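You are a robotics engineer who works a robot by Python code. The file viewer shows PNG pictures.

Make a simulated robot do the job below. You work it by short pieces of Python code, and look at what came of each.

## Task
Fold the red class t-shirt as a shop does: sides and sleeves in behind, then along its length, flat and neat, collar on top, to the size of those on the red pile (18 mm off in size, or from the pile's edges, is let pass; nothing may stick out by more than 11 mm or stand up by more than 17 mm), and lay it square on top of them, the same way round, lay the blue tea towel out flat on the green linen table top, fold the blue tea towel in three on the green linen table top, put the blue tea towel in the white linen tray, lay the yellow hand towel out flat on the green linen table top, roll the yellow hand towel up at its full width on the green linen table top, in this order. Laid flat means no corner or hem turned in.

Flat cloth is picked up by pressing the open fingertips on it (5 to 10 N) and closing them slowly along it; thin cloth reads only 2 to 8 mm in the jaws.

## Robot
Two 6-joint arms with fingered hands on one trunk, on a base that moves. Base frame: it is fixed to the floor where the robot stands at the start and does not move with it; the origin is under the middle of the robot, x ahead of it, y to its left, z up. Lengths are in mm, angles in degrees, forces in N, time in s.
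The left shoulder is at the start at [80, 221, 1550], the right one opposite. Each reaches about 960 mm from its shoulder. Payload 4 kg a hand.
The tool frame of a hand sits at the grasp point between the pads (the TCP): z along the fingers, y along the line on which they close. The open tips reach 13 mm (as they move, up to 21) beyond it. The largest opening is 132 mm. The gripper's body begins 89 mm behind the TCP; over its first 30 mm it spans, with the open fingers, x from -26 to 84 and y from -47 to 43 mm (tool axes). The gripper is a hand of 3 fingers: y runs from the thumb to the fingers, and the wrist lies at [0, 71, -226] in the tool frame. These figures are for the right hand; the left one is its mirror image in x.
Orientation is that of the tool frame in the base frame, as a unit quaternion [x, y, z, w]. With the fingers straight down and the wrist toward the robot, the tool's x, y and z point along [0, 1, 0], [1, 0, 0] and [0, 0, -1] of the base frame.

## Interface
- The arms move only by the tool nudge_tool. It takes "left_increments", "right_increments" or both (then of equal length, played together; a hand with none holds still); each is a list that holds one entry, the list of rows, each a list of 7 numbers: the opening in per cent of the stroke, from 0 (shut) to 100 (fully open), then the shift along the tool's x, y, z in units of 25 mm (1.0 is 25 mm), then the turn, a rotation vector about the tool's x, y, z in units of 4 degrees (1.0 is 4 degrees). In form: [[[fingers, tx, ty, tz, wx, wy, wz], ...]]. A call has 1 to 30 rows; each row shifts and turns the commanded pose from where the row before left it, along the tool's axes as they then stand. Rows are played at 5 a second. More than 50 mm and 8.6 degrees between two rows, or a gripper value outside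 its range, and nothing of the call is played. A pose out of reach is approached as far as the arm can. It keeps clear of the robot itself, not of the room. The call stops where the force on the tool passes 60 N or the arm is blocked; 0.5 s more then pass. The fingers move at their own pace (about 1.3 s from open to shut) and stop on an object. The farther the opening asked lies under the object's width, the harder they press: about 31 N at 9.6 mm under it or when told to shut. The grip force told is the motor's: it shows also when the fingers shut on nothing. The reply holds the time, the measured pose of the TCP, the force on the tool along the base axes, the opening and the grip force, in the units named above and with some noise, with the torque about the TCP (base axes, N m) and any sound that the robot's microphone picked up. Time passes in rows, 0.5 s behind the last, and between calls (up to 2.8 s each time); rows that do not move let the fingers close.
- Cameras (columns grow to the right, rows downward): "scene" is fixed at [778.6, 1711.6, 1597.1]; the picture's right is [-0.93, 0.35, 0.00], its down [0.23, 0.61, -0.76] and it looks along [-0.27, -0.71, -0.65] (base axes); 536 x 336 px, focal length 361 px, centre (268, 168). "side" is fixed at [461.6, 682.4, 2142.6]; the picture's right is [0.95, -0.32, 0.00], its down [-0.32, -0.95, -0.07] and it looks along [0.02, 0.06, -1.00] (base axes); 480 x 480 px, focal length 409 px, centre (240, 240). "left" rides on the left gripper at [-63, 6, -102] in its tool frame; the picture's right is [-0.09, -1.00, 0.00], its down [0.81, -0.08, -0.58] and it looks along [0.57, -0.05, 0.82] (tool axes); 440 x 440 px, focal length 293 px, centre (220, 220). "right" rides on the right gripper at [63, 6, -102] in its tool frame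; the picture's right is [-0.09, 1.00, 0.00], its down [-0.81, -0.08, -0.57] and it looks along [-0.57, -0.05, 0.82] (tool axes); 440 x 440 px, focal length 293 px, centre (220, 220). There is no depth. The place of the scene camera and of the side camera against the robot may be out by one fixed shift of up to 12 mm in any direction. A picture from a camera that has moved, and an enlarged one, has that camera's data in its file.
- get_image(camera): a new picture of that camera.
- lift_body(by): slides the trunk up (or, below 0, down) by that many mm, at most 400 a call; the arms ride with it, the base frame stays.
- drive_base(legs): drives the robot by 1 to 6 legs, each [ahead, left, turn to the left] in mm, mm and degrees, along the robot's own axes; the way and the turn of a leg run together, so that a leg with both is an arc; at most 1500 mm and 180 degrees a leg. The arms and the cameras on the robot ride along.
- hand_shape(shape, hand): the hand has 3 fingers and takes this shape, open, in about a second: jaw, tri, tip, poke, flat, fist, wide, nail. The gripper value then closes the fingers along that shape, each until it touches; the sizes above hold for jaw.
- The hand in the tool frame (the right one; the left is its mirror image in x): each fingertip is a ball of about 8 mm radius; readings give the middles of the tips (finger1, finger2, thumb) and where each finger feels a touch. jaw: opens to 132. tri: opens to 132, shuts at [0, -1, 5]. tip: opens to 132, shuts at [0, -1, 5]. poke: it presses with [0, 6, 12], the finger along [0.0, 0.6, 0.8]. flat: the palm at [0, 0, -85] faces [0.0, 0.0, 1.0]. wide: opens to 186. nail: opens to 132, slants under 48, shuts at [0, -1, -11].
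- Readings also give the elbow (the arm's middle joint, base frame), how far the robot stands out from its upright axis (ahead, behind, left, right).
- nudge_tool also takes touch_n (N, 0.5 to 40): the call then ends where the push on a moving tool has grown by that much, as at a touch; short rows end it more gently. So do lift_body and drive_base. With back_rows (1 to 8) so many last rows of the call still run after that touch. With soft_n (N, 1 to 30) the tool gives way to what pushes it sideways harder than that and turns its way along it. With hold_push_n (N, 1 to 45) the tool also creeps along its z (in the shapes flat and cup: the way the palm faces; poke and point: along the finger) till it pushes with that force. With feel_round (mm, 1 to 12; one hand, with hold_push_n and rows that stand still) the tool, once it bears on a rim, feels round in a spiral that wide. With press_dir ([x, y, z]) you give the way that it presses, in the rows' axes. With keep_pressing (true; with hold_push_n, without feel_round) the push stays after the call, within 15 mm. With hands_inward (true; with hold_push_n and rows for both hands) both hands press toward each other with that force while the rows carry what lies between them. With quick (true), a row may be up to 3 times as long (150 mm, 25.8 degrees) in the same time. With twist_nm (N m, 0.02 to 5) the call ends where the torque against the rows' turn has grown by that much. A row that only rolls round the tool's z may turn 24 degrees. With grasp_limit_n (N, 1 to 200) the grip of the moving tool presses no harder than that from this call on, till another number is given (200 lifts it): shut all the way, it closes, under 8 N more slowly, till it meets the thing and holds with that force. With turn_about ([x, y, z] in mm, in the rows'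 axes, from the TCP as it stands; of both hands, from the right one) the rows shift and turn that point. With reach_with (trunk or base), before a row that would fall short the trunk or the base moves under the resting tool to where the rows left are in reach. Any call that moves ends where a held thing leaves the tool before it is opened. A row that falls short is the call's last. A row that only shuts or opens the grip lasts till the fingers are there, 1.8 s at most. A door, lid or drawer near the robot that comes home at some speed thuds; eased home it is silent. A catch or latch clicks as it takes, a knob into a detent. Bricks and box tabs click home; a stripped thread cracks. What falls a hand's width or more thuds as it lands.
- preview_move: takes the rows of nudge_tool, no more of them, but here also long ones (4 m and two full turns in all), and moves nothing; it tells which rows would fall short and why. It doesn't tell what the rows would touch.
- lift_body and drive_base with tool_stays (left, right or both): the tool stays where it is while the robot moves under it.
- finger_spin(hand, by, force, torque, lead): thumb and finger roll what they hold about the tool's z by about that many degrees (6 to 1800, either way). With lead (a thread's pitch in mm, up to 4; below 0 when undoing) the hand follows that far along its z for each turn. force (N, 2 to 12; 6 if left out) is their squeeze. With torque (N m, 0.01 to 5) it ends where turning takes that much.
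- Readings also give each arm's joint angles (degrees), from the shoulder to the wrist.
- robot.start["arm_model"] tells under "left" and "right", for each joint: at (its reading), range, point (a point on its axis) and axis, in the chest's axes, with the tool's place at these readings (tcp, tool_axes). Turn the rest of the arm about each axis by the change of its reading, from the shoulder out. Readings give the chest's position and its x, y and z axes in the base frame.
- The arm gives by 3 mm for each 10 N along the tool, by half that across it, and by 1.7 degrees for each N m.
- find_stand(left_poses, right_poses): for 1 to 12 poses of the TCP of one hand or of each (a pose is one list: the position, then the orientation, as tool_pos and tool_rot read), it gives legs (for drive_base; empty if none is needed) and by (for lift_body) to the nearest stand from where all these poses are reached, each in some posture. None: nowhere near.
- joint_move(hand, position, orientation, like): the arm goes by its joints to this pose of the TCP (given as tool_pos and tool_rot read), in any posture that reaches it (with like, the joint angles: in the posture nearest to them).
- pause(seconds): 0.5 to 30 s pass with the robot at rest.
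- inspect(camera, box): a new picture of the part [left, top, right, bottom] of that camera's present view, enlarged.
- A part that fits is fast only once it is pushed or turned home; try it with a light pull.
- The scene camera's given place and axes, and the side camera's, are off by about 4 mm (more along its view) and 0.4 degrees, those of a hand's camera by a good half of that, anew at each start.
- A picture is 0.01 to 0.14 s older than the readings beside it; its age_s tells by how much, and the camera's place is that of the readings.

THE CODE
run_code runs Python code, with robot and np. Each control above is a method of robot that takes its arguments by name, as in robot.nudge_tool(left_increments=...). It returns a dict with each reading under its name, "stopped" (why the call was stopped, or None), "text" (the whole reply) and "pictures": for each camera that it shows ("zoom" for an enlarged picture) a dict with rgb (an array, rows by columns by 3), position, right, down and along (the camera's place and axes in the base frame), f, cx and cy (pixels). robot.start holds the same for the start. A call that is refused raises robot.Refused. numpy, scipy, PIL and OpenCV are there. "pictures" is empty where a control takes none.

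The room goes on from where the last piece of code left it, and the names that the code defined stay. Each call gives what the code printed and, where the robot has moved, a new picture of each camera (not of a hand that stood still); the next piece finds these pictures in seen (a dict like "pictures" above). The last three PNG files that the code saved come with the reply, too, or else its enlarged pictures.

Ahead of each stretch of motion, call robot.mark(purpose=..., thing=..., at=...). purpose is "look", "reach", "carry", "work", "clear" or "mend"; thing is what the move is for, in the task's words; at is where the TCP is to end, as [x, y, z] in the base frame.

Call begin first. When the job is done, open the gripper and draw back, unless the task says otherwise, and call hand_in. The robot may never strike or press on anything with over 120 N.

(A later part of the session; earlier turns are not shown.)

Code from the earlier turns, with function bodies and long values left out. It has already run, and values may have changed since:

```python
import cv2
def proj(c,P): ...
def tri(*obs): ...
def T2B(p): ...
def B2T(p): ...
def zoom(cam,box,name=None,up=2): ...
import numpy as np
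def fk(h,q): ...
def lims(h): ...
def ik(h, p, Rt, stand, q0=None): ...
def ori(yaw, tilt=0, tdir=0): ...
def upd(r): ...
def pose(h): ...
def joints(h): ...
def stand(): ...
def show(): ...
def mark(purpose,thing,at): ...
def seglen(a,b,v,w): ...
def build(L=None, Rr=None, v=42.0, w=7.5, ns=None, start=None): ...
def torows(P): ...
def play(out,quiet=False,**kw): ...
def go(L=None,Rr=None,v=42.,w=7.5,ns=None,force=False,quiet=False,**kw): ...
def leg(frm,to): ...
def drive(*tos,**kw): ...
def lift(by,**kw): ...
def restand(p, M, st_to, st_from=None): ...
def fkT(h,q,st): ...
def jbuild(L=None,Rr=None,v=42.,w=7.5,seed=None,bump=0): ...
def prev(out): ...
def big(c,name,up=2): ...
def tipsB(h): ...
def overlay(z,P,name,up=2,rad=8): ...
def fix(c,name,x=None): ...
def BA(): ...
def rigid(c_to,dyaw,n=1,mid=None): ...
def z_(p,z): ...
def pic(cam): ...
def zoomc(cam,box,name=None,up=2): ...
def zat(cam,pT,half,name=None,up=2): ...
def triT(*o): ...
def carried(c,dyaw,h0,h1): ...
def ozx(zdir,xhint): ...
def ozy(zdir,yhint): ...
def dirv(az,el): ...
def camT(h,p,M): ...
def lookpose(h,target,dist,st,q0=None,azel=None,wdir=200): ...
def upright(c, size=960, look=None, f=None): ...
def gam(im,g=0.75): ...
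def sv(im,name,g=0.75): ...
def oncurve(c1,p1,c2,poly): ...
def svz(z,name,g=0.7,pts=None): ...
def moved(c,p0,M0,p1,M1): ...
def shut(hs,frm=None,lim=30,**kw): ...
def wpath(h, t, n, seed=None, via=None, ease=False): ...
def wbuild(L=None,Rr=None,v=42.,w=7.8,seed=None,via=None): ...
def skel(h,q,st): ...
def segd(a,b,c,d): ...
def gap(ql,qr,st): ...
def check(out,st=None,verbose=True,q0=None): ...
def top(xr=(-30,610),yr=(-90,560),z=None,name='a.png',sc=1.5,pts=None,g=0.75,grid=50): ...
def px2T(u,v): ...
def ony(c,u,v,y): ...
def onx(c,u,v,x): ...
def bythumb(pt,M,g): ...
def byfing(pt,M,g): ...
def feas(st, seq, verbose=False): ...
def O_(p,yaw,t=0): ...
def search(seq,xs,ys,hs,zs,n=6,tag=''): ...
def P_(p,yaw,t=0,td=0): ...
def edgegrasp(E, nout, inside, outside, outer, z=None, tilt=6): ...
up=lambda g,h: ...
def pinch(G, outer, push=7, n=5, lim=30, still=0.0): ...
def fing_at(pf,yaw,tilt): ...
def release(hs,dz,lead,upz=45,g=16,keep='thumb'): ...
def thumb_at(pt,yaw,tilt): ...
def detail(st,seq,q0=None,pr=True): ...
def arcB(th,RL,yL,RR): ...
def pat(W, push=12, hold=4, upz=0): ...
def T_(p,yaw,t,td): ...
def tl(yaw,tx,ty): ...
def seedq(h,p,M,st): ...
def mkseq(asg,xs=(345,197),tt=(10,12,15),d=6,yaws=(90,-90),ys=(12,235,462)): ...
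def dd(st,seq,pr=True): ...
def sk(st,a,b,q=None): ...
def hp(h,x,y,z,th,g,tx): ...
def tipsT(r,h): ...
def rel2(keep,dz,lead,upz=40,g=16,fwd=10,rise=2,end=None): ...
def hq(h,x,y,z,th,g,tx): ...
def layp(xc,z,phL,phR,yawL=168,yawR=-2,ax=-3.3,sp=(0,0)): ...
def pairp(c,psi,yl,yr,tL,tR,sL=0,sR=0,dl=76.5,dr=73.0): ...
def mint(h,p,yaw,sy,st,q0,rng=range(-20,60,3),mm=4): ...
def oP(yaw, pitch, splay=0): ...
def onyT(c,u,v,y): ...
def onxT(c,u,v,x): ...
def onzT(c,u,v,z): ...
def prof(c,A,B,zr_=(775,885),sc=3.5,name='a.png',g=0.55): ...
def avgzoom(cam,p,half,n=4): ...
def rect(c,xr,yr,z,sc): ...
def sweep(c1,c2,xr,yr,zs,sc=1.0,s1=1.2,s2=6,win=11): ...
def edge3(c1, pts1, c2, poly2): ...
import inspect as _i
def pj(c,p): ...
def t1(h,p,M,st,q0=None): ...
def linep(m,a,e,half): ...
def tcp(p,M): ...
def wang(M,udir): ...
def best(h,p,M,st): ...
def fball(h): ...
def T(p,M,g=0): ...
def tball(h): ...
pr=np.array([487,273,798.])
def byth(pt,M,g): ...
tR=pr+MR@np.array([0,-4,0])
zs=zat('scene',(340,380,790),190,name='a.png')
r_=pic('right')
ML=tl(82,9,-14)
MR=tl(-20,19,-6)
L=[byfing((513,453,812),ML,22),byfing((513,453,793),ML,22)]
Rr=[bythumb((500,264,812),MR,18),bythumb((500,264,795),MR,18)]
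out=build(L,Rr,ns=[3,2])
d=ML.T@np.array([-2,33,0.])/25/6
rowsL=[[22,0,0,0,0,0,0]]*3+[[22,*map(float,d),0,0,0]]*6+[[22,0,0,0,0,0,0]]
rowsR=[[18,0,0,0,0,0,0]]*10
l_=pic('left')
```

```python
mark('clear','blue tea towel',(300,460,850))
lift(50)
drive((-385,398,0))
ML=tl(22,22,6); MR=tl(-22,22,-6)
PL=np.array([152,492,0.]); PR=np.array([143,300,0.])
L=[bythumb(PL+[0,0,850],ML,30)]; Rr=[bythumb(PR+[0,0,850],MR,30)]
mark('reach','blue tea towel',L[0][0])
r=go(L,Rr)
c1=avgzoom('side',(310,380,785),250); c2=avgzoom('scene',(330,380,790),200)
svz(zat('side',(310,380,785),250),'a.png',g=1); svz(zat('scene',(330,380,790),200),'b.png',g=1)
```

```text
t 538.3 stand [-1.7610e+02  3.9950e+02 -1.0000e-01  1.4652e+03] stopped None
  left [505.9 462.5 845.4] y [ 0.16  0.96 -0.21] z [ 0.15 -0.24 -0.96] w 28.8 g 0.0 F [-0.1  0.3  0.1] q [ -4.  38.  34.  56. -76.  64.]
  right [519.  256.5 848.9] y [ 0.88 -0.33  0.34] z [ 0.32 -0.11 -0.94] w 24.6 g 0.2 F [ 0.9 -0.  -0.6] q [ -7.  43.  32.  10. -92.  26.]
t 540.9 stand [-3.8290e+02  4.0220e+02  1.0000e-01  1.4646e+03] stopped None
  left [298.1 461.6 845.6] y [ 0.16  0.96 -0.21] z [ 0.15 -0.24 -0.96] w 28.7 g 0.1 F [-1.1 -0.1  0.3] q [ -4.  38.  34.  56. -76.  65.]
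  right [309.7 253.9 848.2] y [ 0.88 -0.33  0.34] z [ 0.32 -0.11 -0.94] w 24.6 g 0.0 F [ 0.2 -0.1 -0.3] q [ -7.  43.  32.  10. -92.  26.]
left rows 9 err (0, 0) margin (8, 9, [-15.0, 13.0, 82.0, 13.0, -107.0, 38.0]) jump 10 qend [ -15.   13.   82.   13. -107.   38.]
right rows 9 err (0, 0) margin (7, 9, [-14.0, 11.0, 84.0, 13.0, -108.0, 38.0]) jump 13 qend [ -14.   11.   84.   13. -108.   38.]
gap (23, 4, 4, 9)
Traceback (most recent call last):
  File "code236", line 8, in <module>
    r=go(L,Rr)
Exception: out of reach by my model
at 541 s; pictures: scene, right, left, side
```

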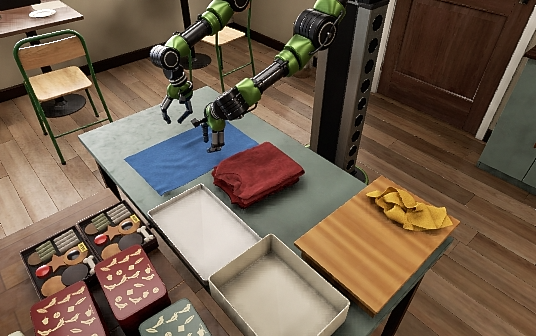

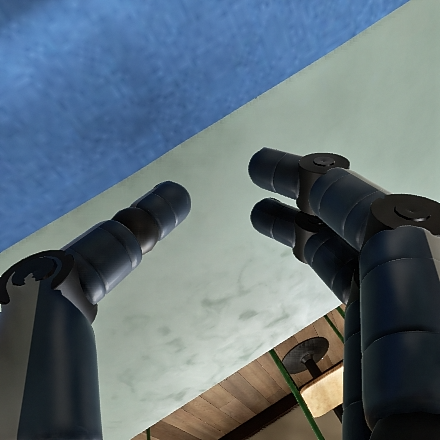

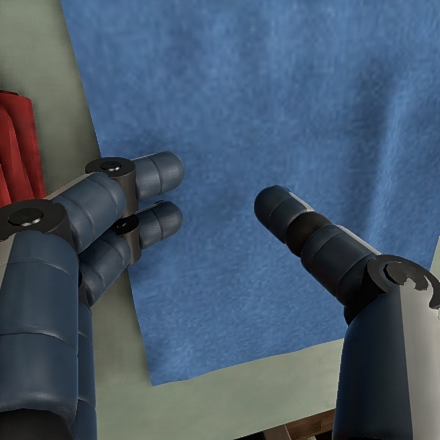

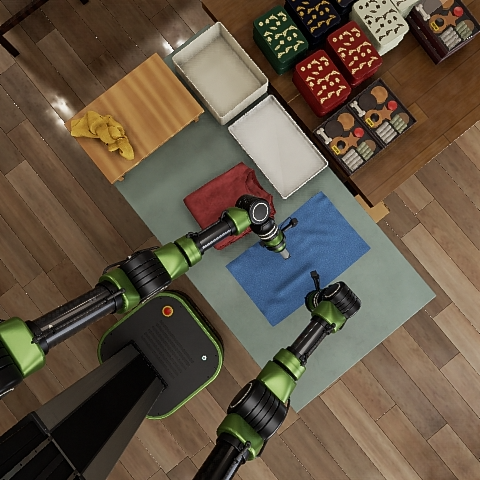

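```python
c1=avgzoom('side',(310,380,785),250,n=6); c2=avgzoom('scene',(330,380,790),200,n=6)
svz(zat('side',(310,380,785),250),'a.png',g=1); svz(zat('scene',(330,380,790),200),'b.png',g=1)
zs_=np.arange(772,806,1.5)
Hh,Q=sweep(c1,c2,(90,540),(225,535),zs_,sc=1.0,win=9)
import matplotlib; matplotlib.use('Agg'); import matplotlib.pyplot as plt
plt.figure(figsize=(8,9)); plt.imshow(np.where(Q>0.25,Hh,np.nan),cmap='turbo',vmin=776,vmax=802); plt.colorbar(); plt.savefig('c.png',dpi=80); plt.close()
```

```text
Traceback (most recent call last):
  File "code237", line 5, in <module>
    import matplotlib; matplotlib.use('Agg'); import matplotlib.pyplot as plt
    ^^^^^^^^^^^^^^^^^
ModuleNotFoundError: No module named 'matplotlib'
at 541 s; pictures: a.png, b.png
```

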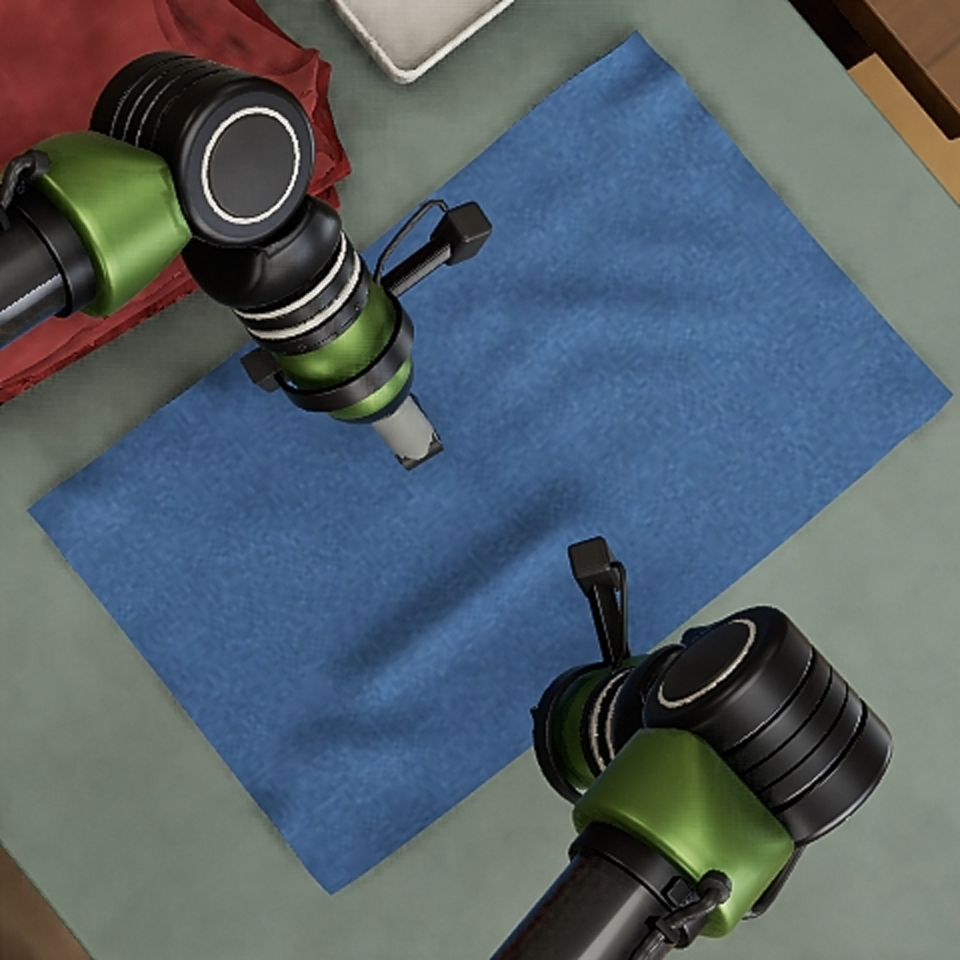

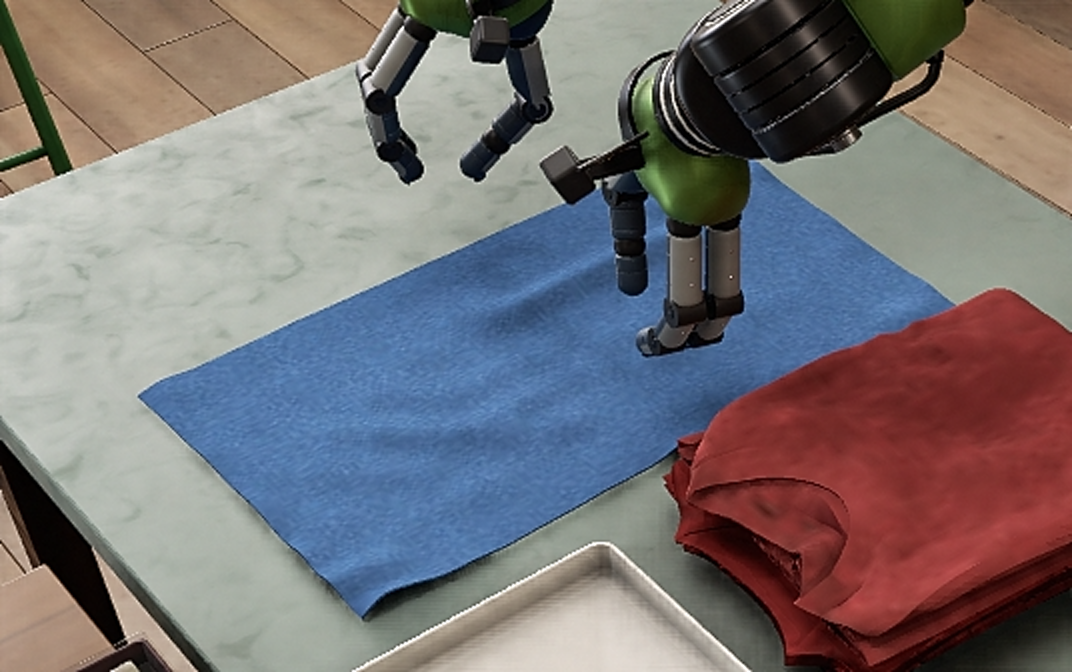

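```python
def hmap(Hh,Q,lo,hi,name='c.png',thr=0.25,up=2):
    im=cv2.applyColorMap(np.clip((Hh-lo)/(hi-lo)*255,0,255).astype(np.uint8),cv2.COLORMAP_TURBO); im[Q<thr]=90
    cv2.imwrite(name,cv2.resize(im,None,fx=up,fy=up,interpolation=cv2.INTER_NEAREST))
hmap(Hh,Q,776,802)
print(np.percentile(Hh[Q>0.45],[5,25,50,75,95,99]))
zd=zat('side',(310,380,785),250)
K={n:onzT(zd,*p,781.5) for n,p in dict(NL=(27,510),NR=(331,895),FR=(952,395),FL=(637,31)).items()}
print(K, np.linalg.norm(K['NL']-K['FL']),np.linalg.norm(K['NR']-K['FR']),np.linalg.norm(K['NL']-K['NR']),np.linalg.norm(K['FL']-K['FR']))
st=tuple(stand())
for yaw,tx,ty in ((22,25,-8),(30,25,-5),(30,35,-5),(22,35,-8),(35,30,0),(15,35,-12)):
    for x,z in ((160,797),(-18,786),(60,900),(220,800)):
        s=sk(st,((x,499,z),tl(yaw,tx,ty)),((x,299,z),tl(-yaw,tx,-ty)))
        print((yaw,tx,ty),x,s[0][0][1:3],s[0][1][1:3],s[1],end=' | ')
    print()
```

```text
[778.  781.  782.5 782.5 787.  803.5]
{'NL': array([114.9, 518.4, 781.5]), 'NR': array([113.4, 264.7, 781.5]), 'FR': array([530.3, 261.8, 781.5]), 'FL': array([524.4, 513.8, 781.5])} 409.5258355708465 416.91008622963295 253.7044343325516 252.06905799800174
(22, 25, -8) 160 (0, 21) (0, 21) (67, 4, 4) | (22, 25, -8) -18 (0, 25) (0, 25) (67, 4, 4) | (22, 25, -8) 60 (0, 5) (0, 5) (67, 4, 4) | (22, 25, -8) 220 (0, 24) (0, 24) (67, 4, 4) | 
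(30, 25, -5) 160 (0, 24) (0, 24) (65, 4, 4) | (30, 25, -5) -18 (0, 28) (0, 28) (65, 4, 4) | (30, 25, -5) 60 (0, 8) (0, 8) (65, 4, 4) | (30, 25, -5) 220 (0, 26) (0, 26) (65, 4, 4) | 
(30, 35, -5) 160 (0, 34) (0, 34) (65, 4, 4) | (30, 35, -5) -18 (0, 41) (0, 41) (65, 4, 4) | (30, 35, -5) 60 (0, 19) (0, 19) (65, 4, 4) | (30, 35, -5) 220 (0, 35) (0, 35) (65, 4, 4) | 
(22, 35, -8) 160 (0, 31) (0, 31) (67, 4, 4) | (22, 35, -8) -18 (0, 38) (0, 38) (67, 4, 4) | (22, 35, -8) 60 (0, 16) (0, 16) (67, 4, 4) | (22, 35, -8) 220 (0, 33) (0, 33) (67, 4, 4) | 
(35, 30, 0) 160 (0, 31) (0, 31) (52, 4, 4) | (35, 30, 0) -18 (0, 37) (0, 37) (52, 4, 4) | (35, 30, 0) 60 (0, 15) (0, 15) (52, 4, 4) | (35, 30, 0) 220 (0, 32) (0, 32) (52, 4, 4) | 
(15, 35, -12) 160 (0, 30) (0, 30) (77, 4, 4) | (15, 35, -12) -18 (0, 36) (0, 36) (77, 4, 4) | (15, 35, -12) 60 (0, 14) (0, 14) (77, 4, 4) | (15, 35, -12) 220 (0, 31) (0, 31) (77, 4, 4) |
at 541 s; pictures: c.png
```

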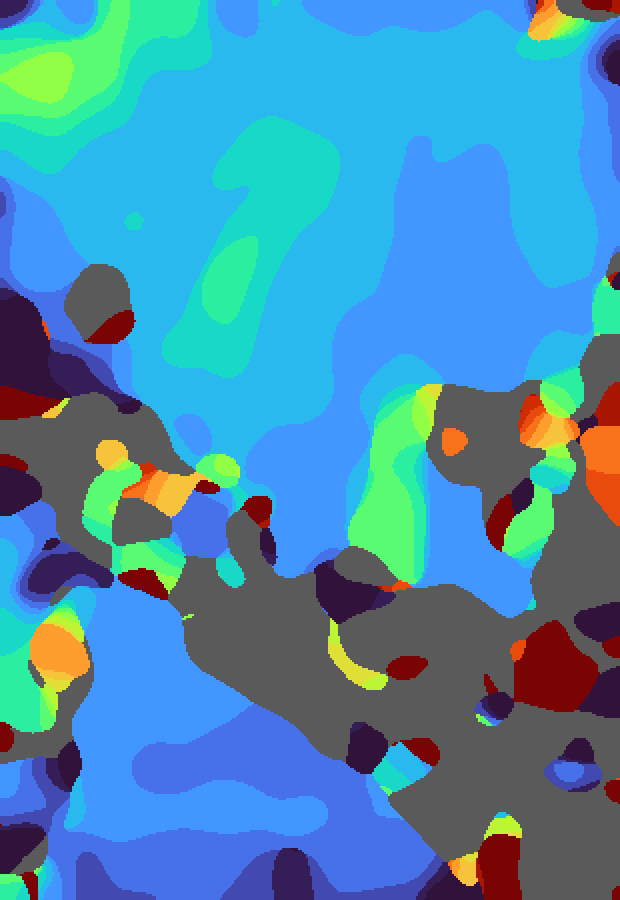

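```python
ML=tl(20,25,-8); MR=tl(-20,25,8)
L=[bythumb((175,485,825),ML,30),bythumb((160,492,794.5),ML,30)]; Rr=[bythumb((175,285,825),MR,30),bythumb((160,290,794.5),MR,30)]
mark('work','blue tea towel',bythumb((14,492,793),ML,30)[0])
r=go(L,Rr,v=[36,12],quiet=True)
def slide(dd,g,n,push=4,pre=3,post=1,**kw):
    rows={}
    for h,d in dd.items():
        M=pose(h)[1]; s=M.T@np.array(d,float)/25/n
        rows[h+'_increments']=[[[g[h],0,0,0,0,0,0]]*pre+[[g[h],*map(float,s),0,0,0]]*n+[[g[h],0,0,0,0,0,0]]*post]
    r=upd(robot.nudge_tool(**rows,hold_push_n=push,**kw)); show(); return r
r=slide({'left':(-147,0,0),'right':(-146,0,0)},{'left':30,'right':30},9)
zd=zat('side',(170,390,785),260,name='a.png')
l_=pic('left'); svz(l_,'b.png')
r_=pic('right'); svz(r_,'c.png')
```

```text
t 547.9 stand [-3.8280e+02  4.0230e+02  1.0000e-01  1.4658e+03] stopped None
  left [ 55.1 497.1 797.7] y [0.85 0.37 0.37] z [ 0.44 -0.14 -0.89] w 34.2 g 0.0 F [13.7  1.1 38.6] q [-12.  -8.  93.  22. -94.  26.]
  right [ 53.9 284.  797.3] y [ 0.86 -0.37  0.36] z [ 0.44  0.14 -0.89] w 34.0 g 0.0 F [11.  -2.6 31.7] q [ -8.  -8.  94.  22. -95.  22.]
at 548 s; pictures: scene, right, left, side, a.png, b.png, c.png
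```

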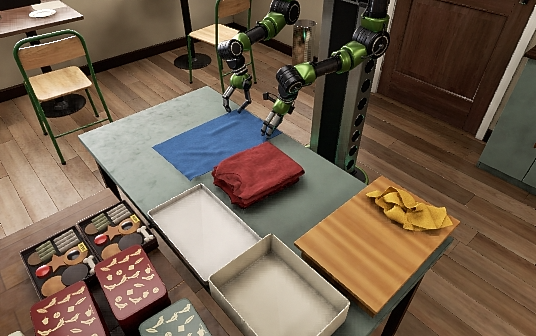

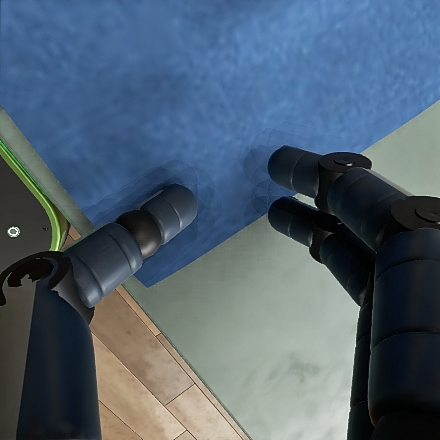

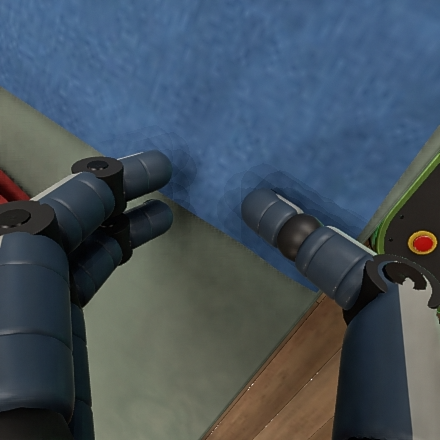

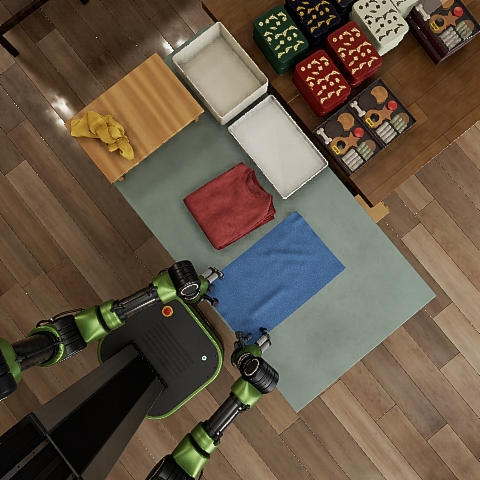

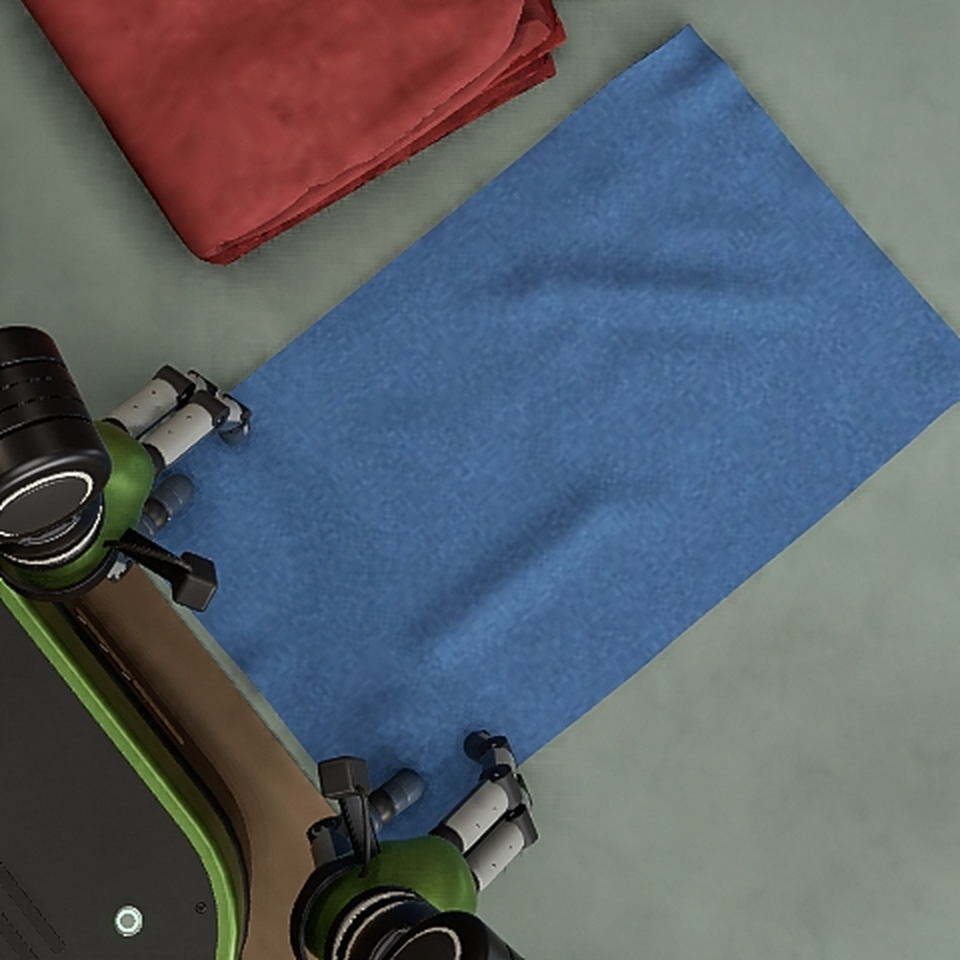

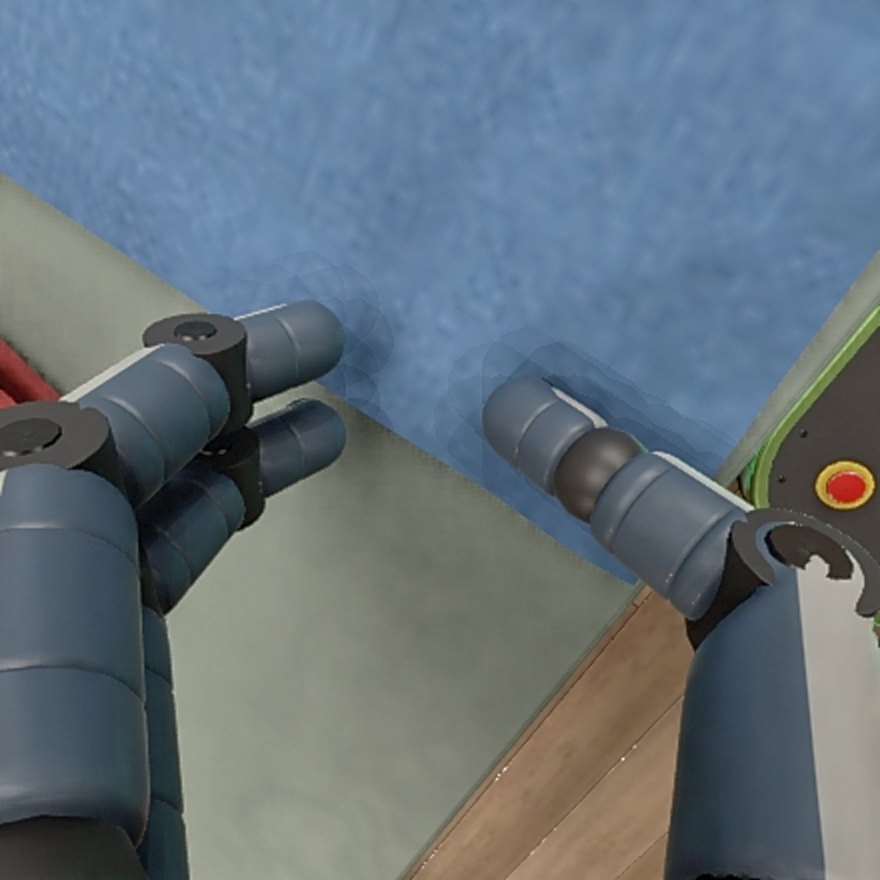

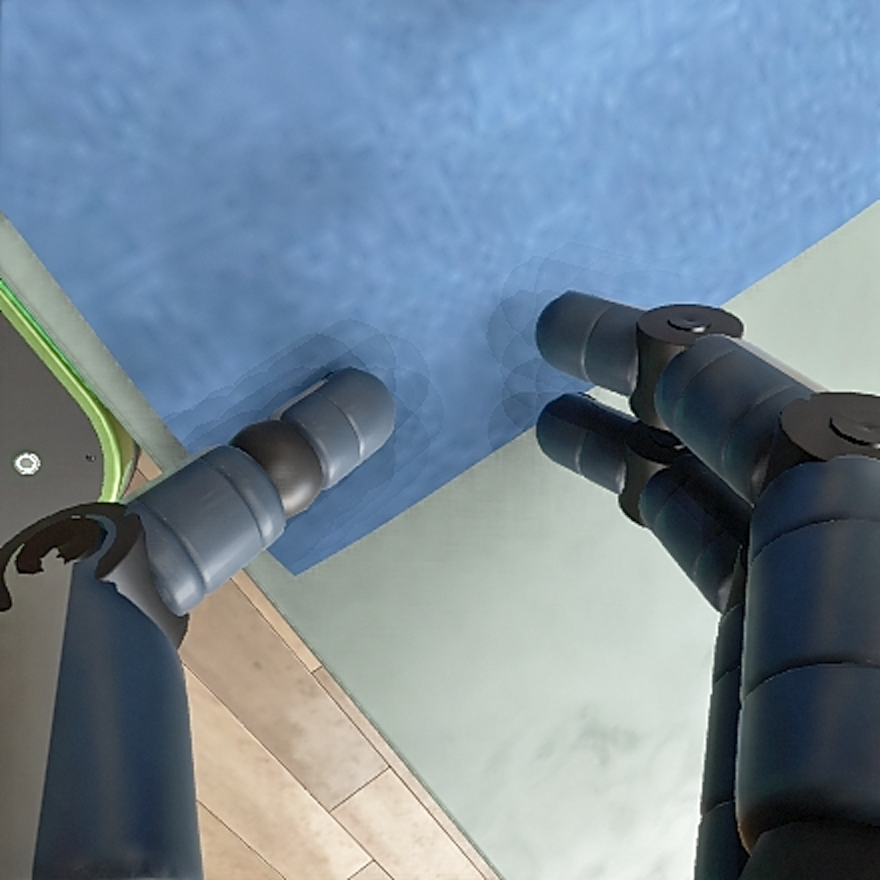

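```python
show()
print(onzT(r_,297,576,781.5),onzT(l_,635,585,781.5),tipsT(r,'left')[2],tipsT(r,'right')[2])
L=[bythumb((34,491,806),ML,30),bythumb((62,492,806),ML,30),bythumb((62,492,795.5),ML,30)]
Rr=[bythumb((34,290,806),MR,30),bythumb((62,290,806),MR,30),bythumb((62,290,795.5),MR,30)]
mark('work','blue tea towel',bythumb((24,492,793),ML,30)[0])
r=go(L,Rr,ns=[2,2,2])
r=slide({'left':(-36,0,0.8),'right':(-37,0,0.8)},{'left':30,'right':30},5,push=3)
l_=pic('left'); svz(l_,'b.png')
r_=pic('right'); svz(r_,'c.png')
```

```text
t 547.9 stand [-3.8280e+02  4.0230e+02  1.0000e-01  1.4658e+03] stopped None
  left [ 55.1 497.1 797.7] y [0.85 0.37 0.37] z [ 0.44 -0.14 -0.89] w 34.2 g 0.0 F [13.7  1.1 38.6] q [-12.  -8.  93.  22. -94.  26.]
  right [ 53.9 284.  797.3] y [ 0.86 -0.37  0.36] z [ 0.44  0.14 -0.89] w 34.0 g 0.0 F [11.  -2.6 31.7] q [ -8.  -8.  94.  22. -95.  22.]
[  6.9 259.9 781.5] [  0.8 514.  781.5] [ 39.6 490.8 789.9] [ 39.1 291.7 790.2]
t 549.8 stand [-3.8290e+02  4.0210e+02  1.0000e-01  1.4652e+03] stopped None
  left [ 70.9 500.9 802.5] y [0.88 0.36 0.3 ] z [ 0.37 -0.15 -0.92] w 36.2 g 0.2 F [-4.9 -2.1 16. ] q [ -10.   -3.   89.   23. -100.   26.]
  right [ 74.5 278.7 802. ] y [ 0.87 -0.37  0.33] z [ 0.4   0.14 -0.91] w 34.8 g 0.0 F [-3.8  0.4  9.9] q [ -7.  -4.  90.  22. -99.  23.]
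t 552.3 stand [-3.8290e+02  4.0220e+02  1.0000e-01  1.4653e+03] stopped None
  left [ 44.6 503.  802.8] y [0.87 0.37 0.34] z [ 0.41 -0.14 -0.9 ] w 36.7 g 0.0 F [ 8.   2.1 19.9] q [-11.  -9.  95.  23. -97.  26.]
  right [ 45.4 279.4 802.7] y [ 0.87 -0.37  0.34] z [ 0.41  0.13 -0.9 ] w 38.4 g 0.1 F [ 6.3 -1.7 17.4] q [ -8.  -9.  96.  22. -98.  23.]
at 552 s; pictures: scene, right, left, side, b.png, c.png
```

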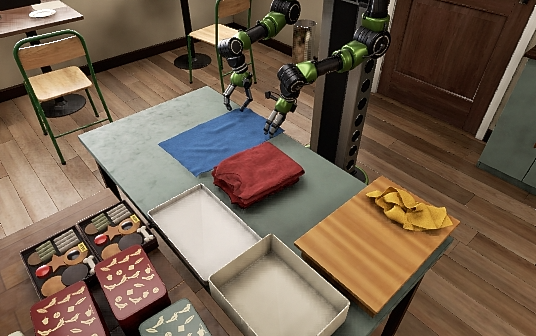

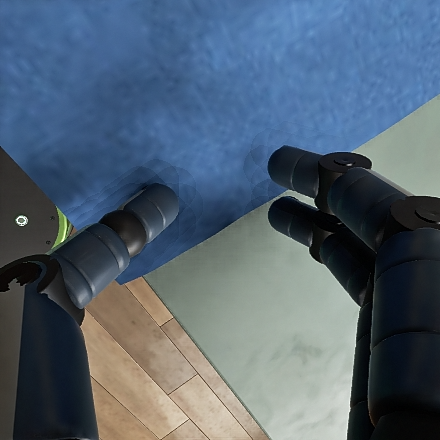

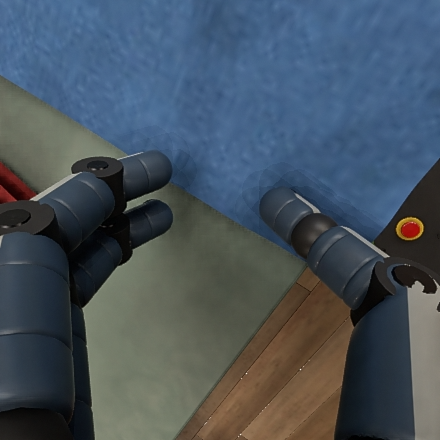

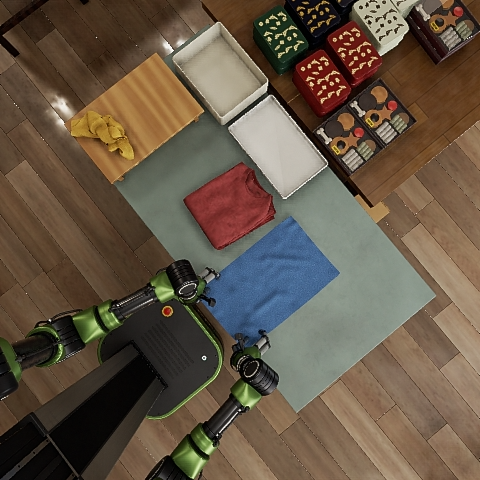

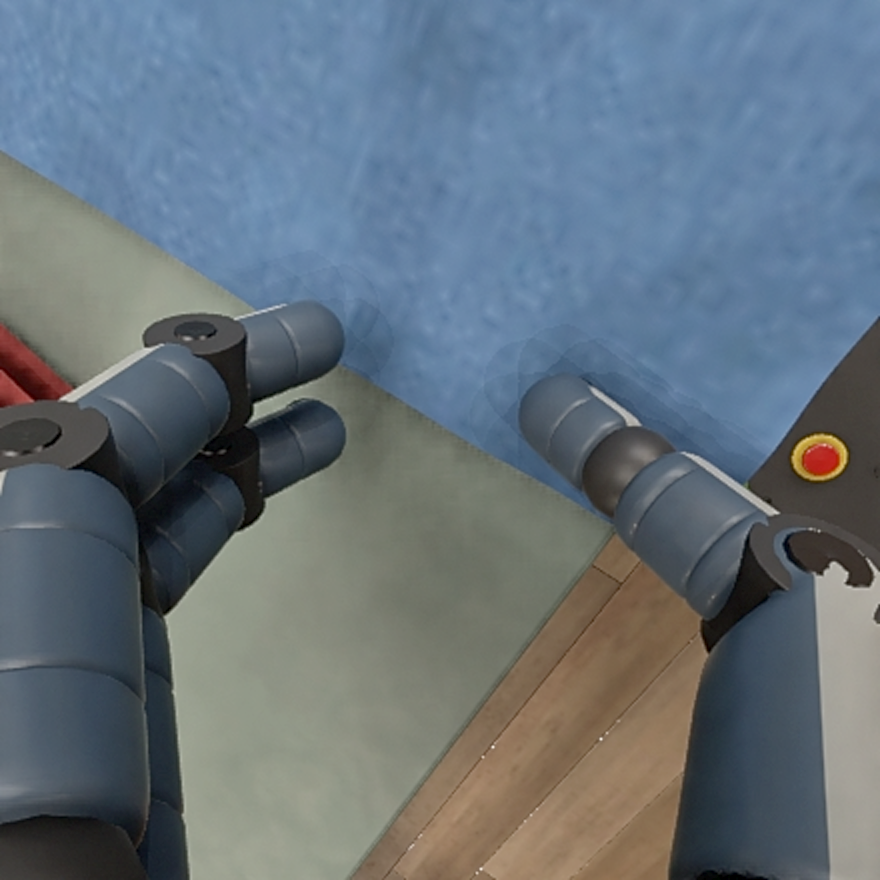

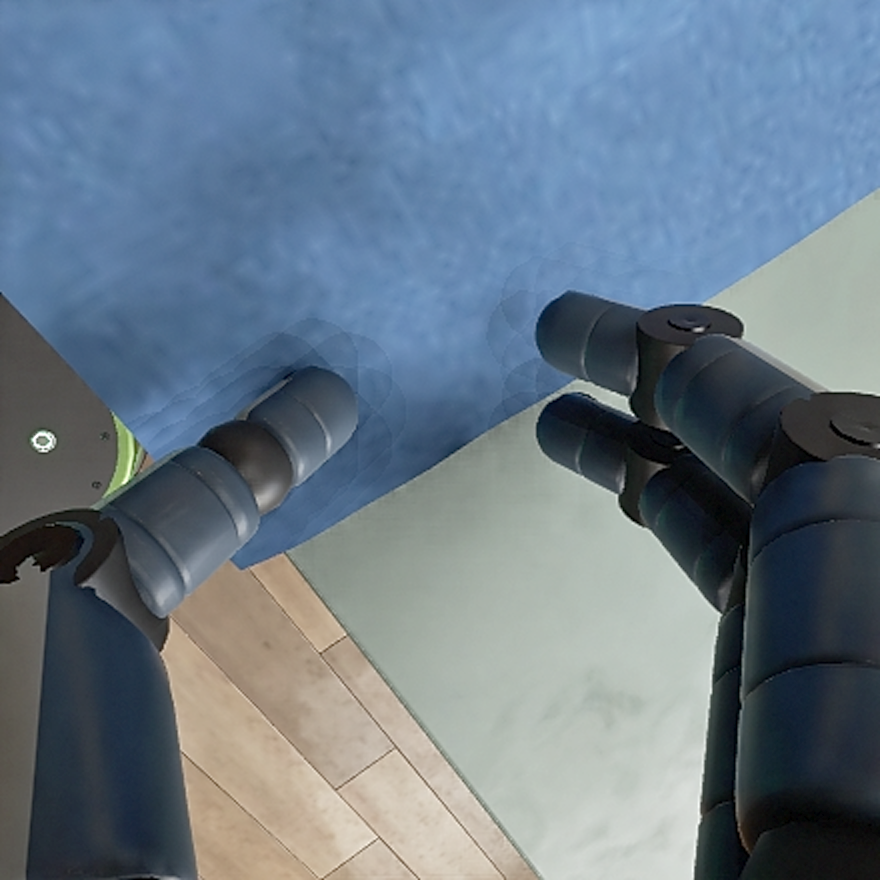

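```python
print(r['text'][:700])
print('R corner',onzT(r_,240,570,781),'edge',onzT(r_,287,552,780),onzT(r_,0,293,781),onzT(r_,150,455,781))
print('L',onzT(l_,612,530,780),onzT(l_,750,485,781),onzT(l_,878,320,781))
print(tipsT(r,'left'),tipsT(r,'right'))
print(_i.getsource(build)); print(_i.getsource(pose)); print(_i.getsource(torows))
```

```text
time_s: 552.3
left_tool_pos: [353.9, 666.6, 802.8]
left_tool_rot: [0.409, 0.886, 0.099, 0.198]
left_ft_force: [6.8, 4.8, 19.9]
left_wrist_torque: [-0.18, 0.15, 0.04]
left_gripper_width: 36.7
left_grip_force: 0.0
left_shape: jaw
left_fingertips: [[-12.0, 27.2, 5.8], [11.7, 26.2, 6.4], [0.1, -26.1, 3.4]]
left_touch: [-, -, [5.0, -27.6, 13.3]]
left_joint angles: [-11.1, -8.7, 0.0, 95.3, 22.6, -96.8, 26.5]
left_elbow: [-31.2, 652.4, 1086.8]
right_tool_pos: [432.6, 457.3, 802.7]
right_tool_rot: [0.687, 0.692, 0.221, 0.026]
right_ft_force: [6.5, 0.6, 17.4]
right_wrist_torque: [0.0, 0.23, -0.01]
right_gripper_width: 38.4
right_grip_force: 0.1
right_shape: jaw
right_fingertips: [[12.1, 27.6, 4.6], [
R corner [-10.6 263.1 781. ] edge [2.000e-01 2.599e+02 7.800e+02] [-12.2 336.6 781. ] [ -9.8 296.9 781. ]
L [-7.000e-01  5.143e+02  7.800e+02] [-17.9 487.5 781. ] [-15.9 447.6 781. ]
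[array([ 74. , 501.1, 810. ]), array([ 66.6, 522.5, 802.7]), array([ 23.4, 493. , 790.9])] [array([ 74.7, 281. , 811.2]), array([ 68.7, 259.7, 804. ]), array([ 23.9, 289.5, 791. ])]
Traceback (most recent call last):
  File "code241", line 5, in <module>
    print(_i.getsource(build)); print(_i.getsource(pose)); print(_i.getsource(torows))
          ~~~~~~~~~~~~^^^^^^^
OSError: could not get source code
at 552 s; pictures: none, as the robot has not moved
```

```python
def relrows(dd,g,**kw):
    # dd: hand -> list of table-frame steps
    rows={}
    for h,ds in dd.items():
        M=pose(h)[1]; gg=g[h] if isinstance(g,dict) else g
        rows[h+'_increments']=[[[gg,*map(float,M.T@np.array(d,float)/25),0,0,0] for d in ds]]
    r=upd(robot.nudge_tool(**rows,**kw)); show(); return r
mark('work','blue tea towel',(25,503,822))
st_=[(-3,0,3),(-5,0,1),(-5,0,0),(-4,0,0),(0,0,0),(0,0,10),(0,0,10)]
r=relrows({'left':st_,'right':st_},30)
l_=pic('left'); svz(l_,'b.png')
r_=pic('right'); svz(r_,'c.png')
```

```text
t 555.3 stand [-3.8290e+02  4.0220e+02  1.0000e-01  1.4662e+03] stopped None
  left [ 23.4 501.9 816.8] y [0.87 0.37 0.33] z [ 0.4  -0.13 -0.91] w 38.4 g 0.1 F [-0.3 -0.3 -0.1] q [-12. -12. 101.  23. -99.  28.]
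  right [ 26.5 280.6 818.3] y [ 0.87 -0.36  0.34] z [ 0.41  0.13 -0.9 ] w 38.9 g 0.0 F [-0.2  0.6  0.6] q [  -9.  -12.  101.   22. -100.   25.]
at 555 s; pictures: scene, right, left, side, b.png, c.png
```

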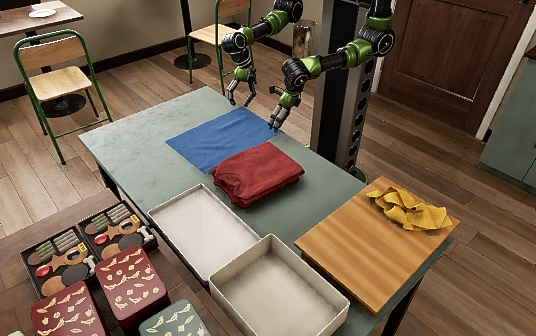

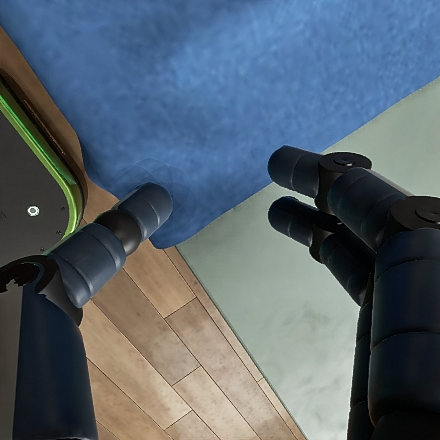

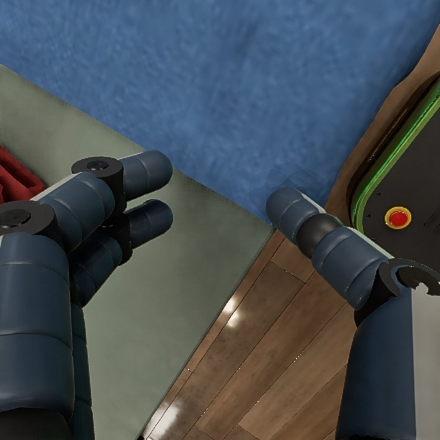

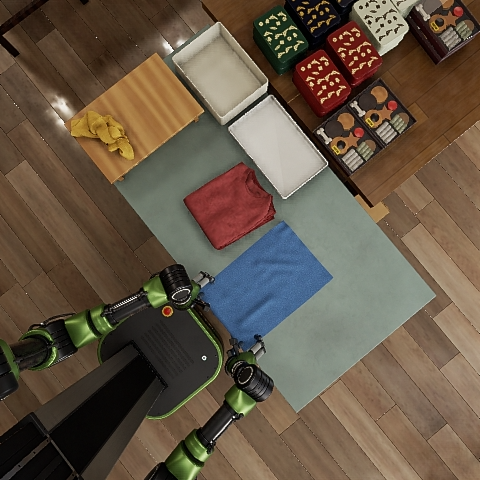

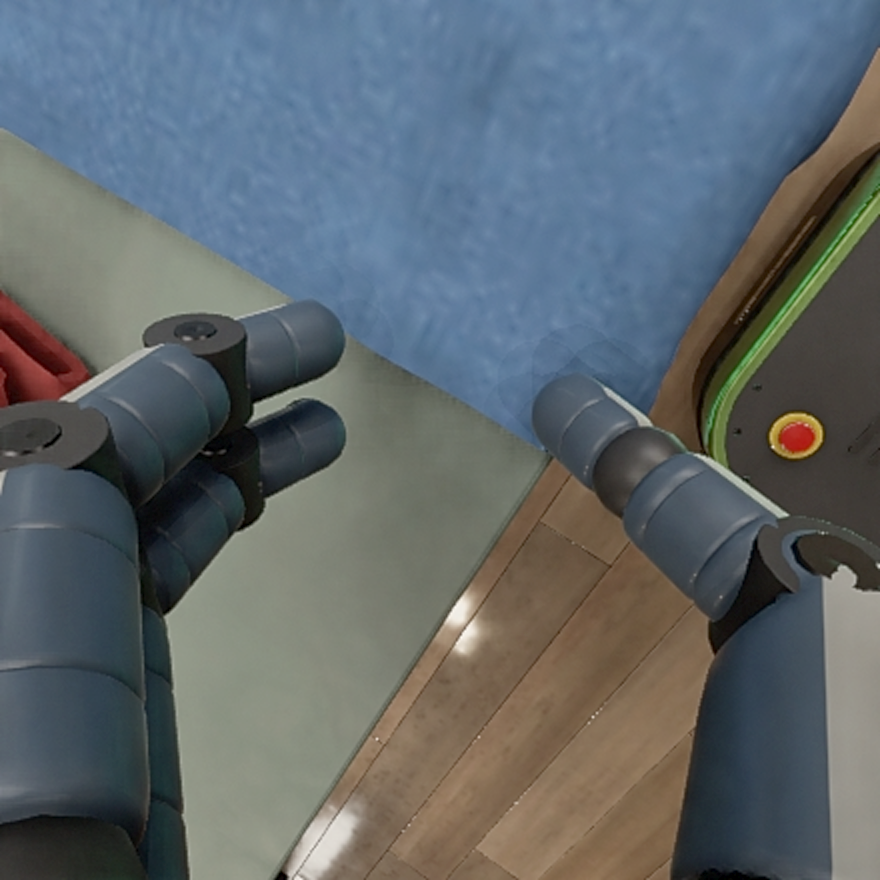

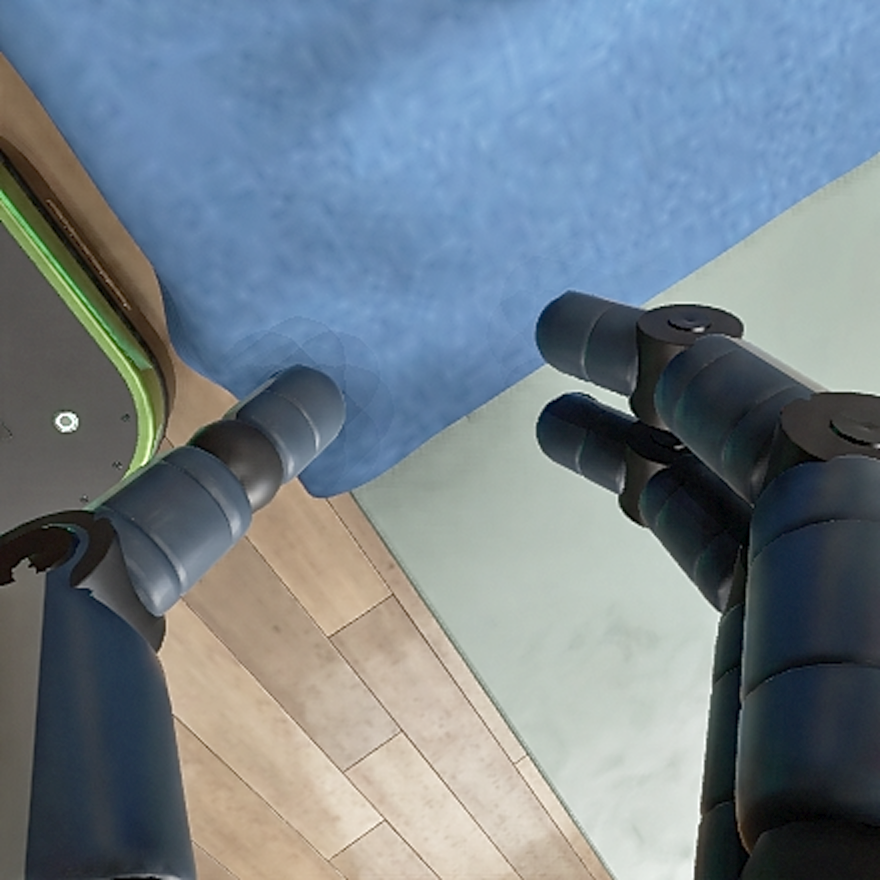

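```python
zd=zat('side',(170,390,785),290,name='a.png')
z1=zat('side',(-10,300,775),50,name='b.png')
z2=zat('scene',(-10,480,775),60,name='c.png')
```

```text
at 555 s; pictures: a.png, b.png, c.png
```

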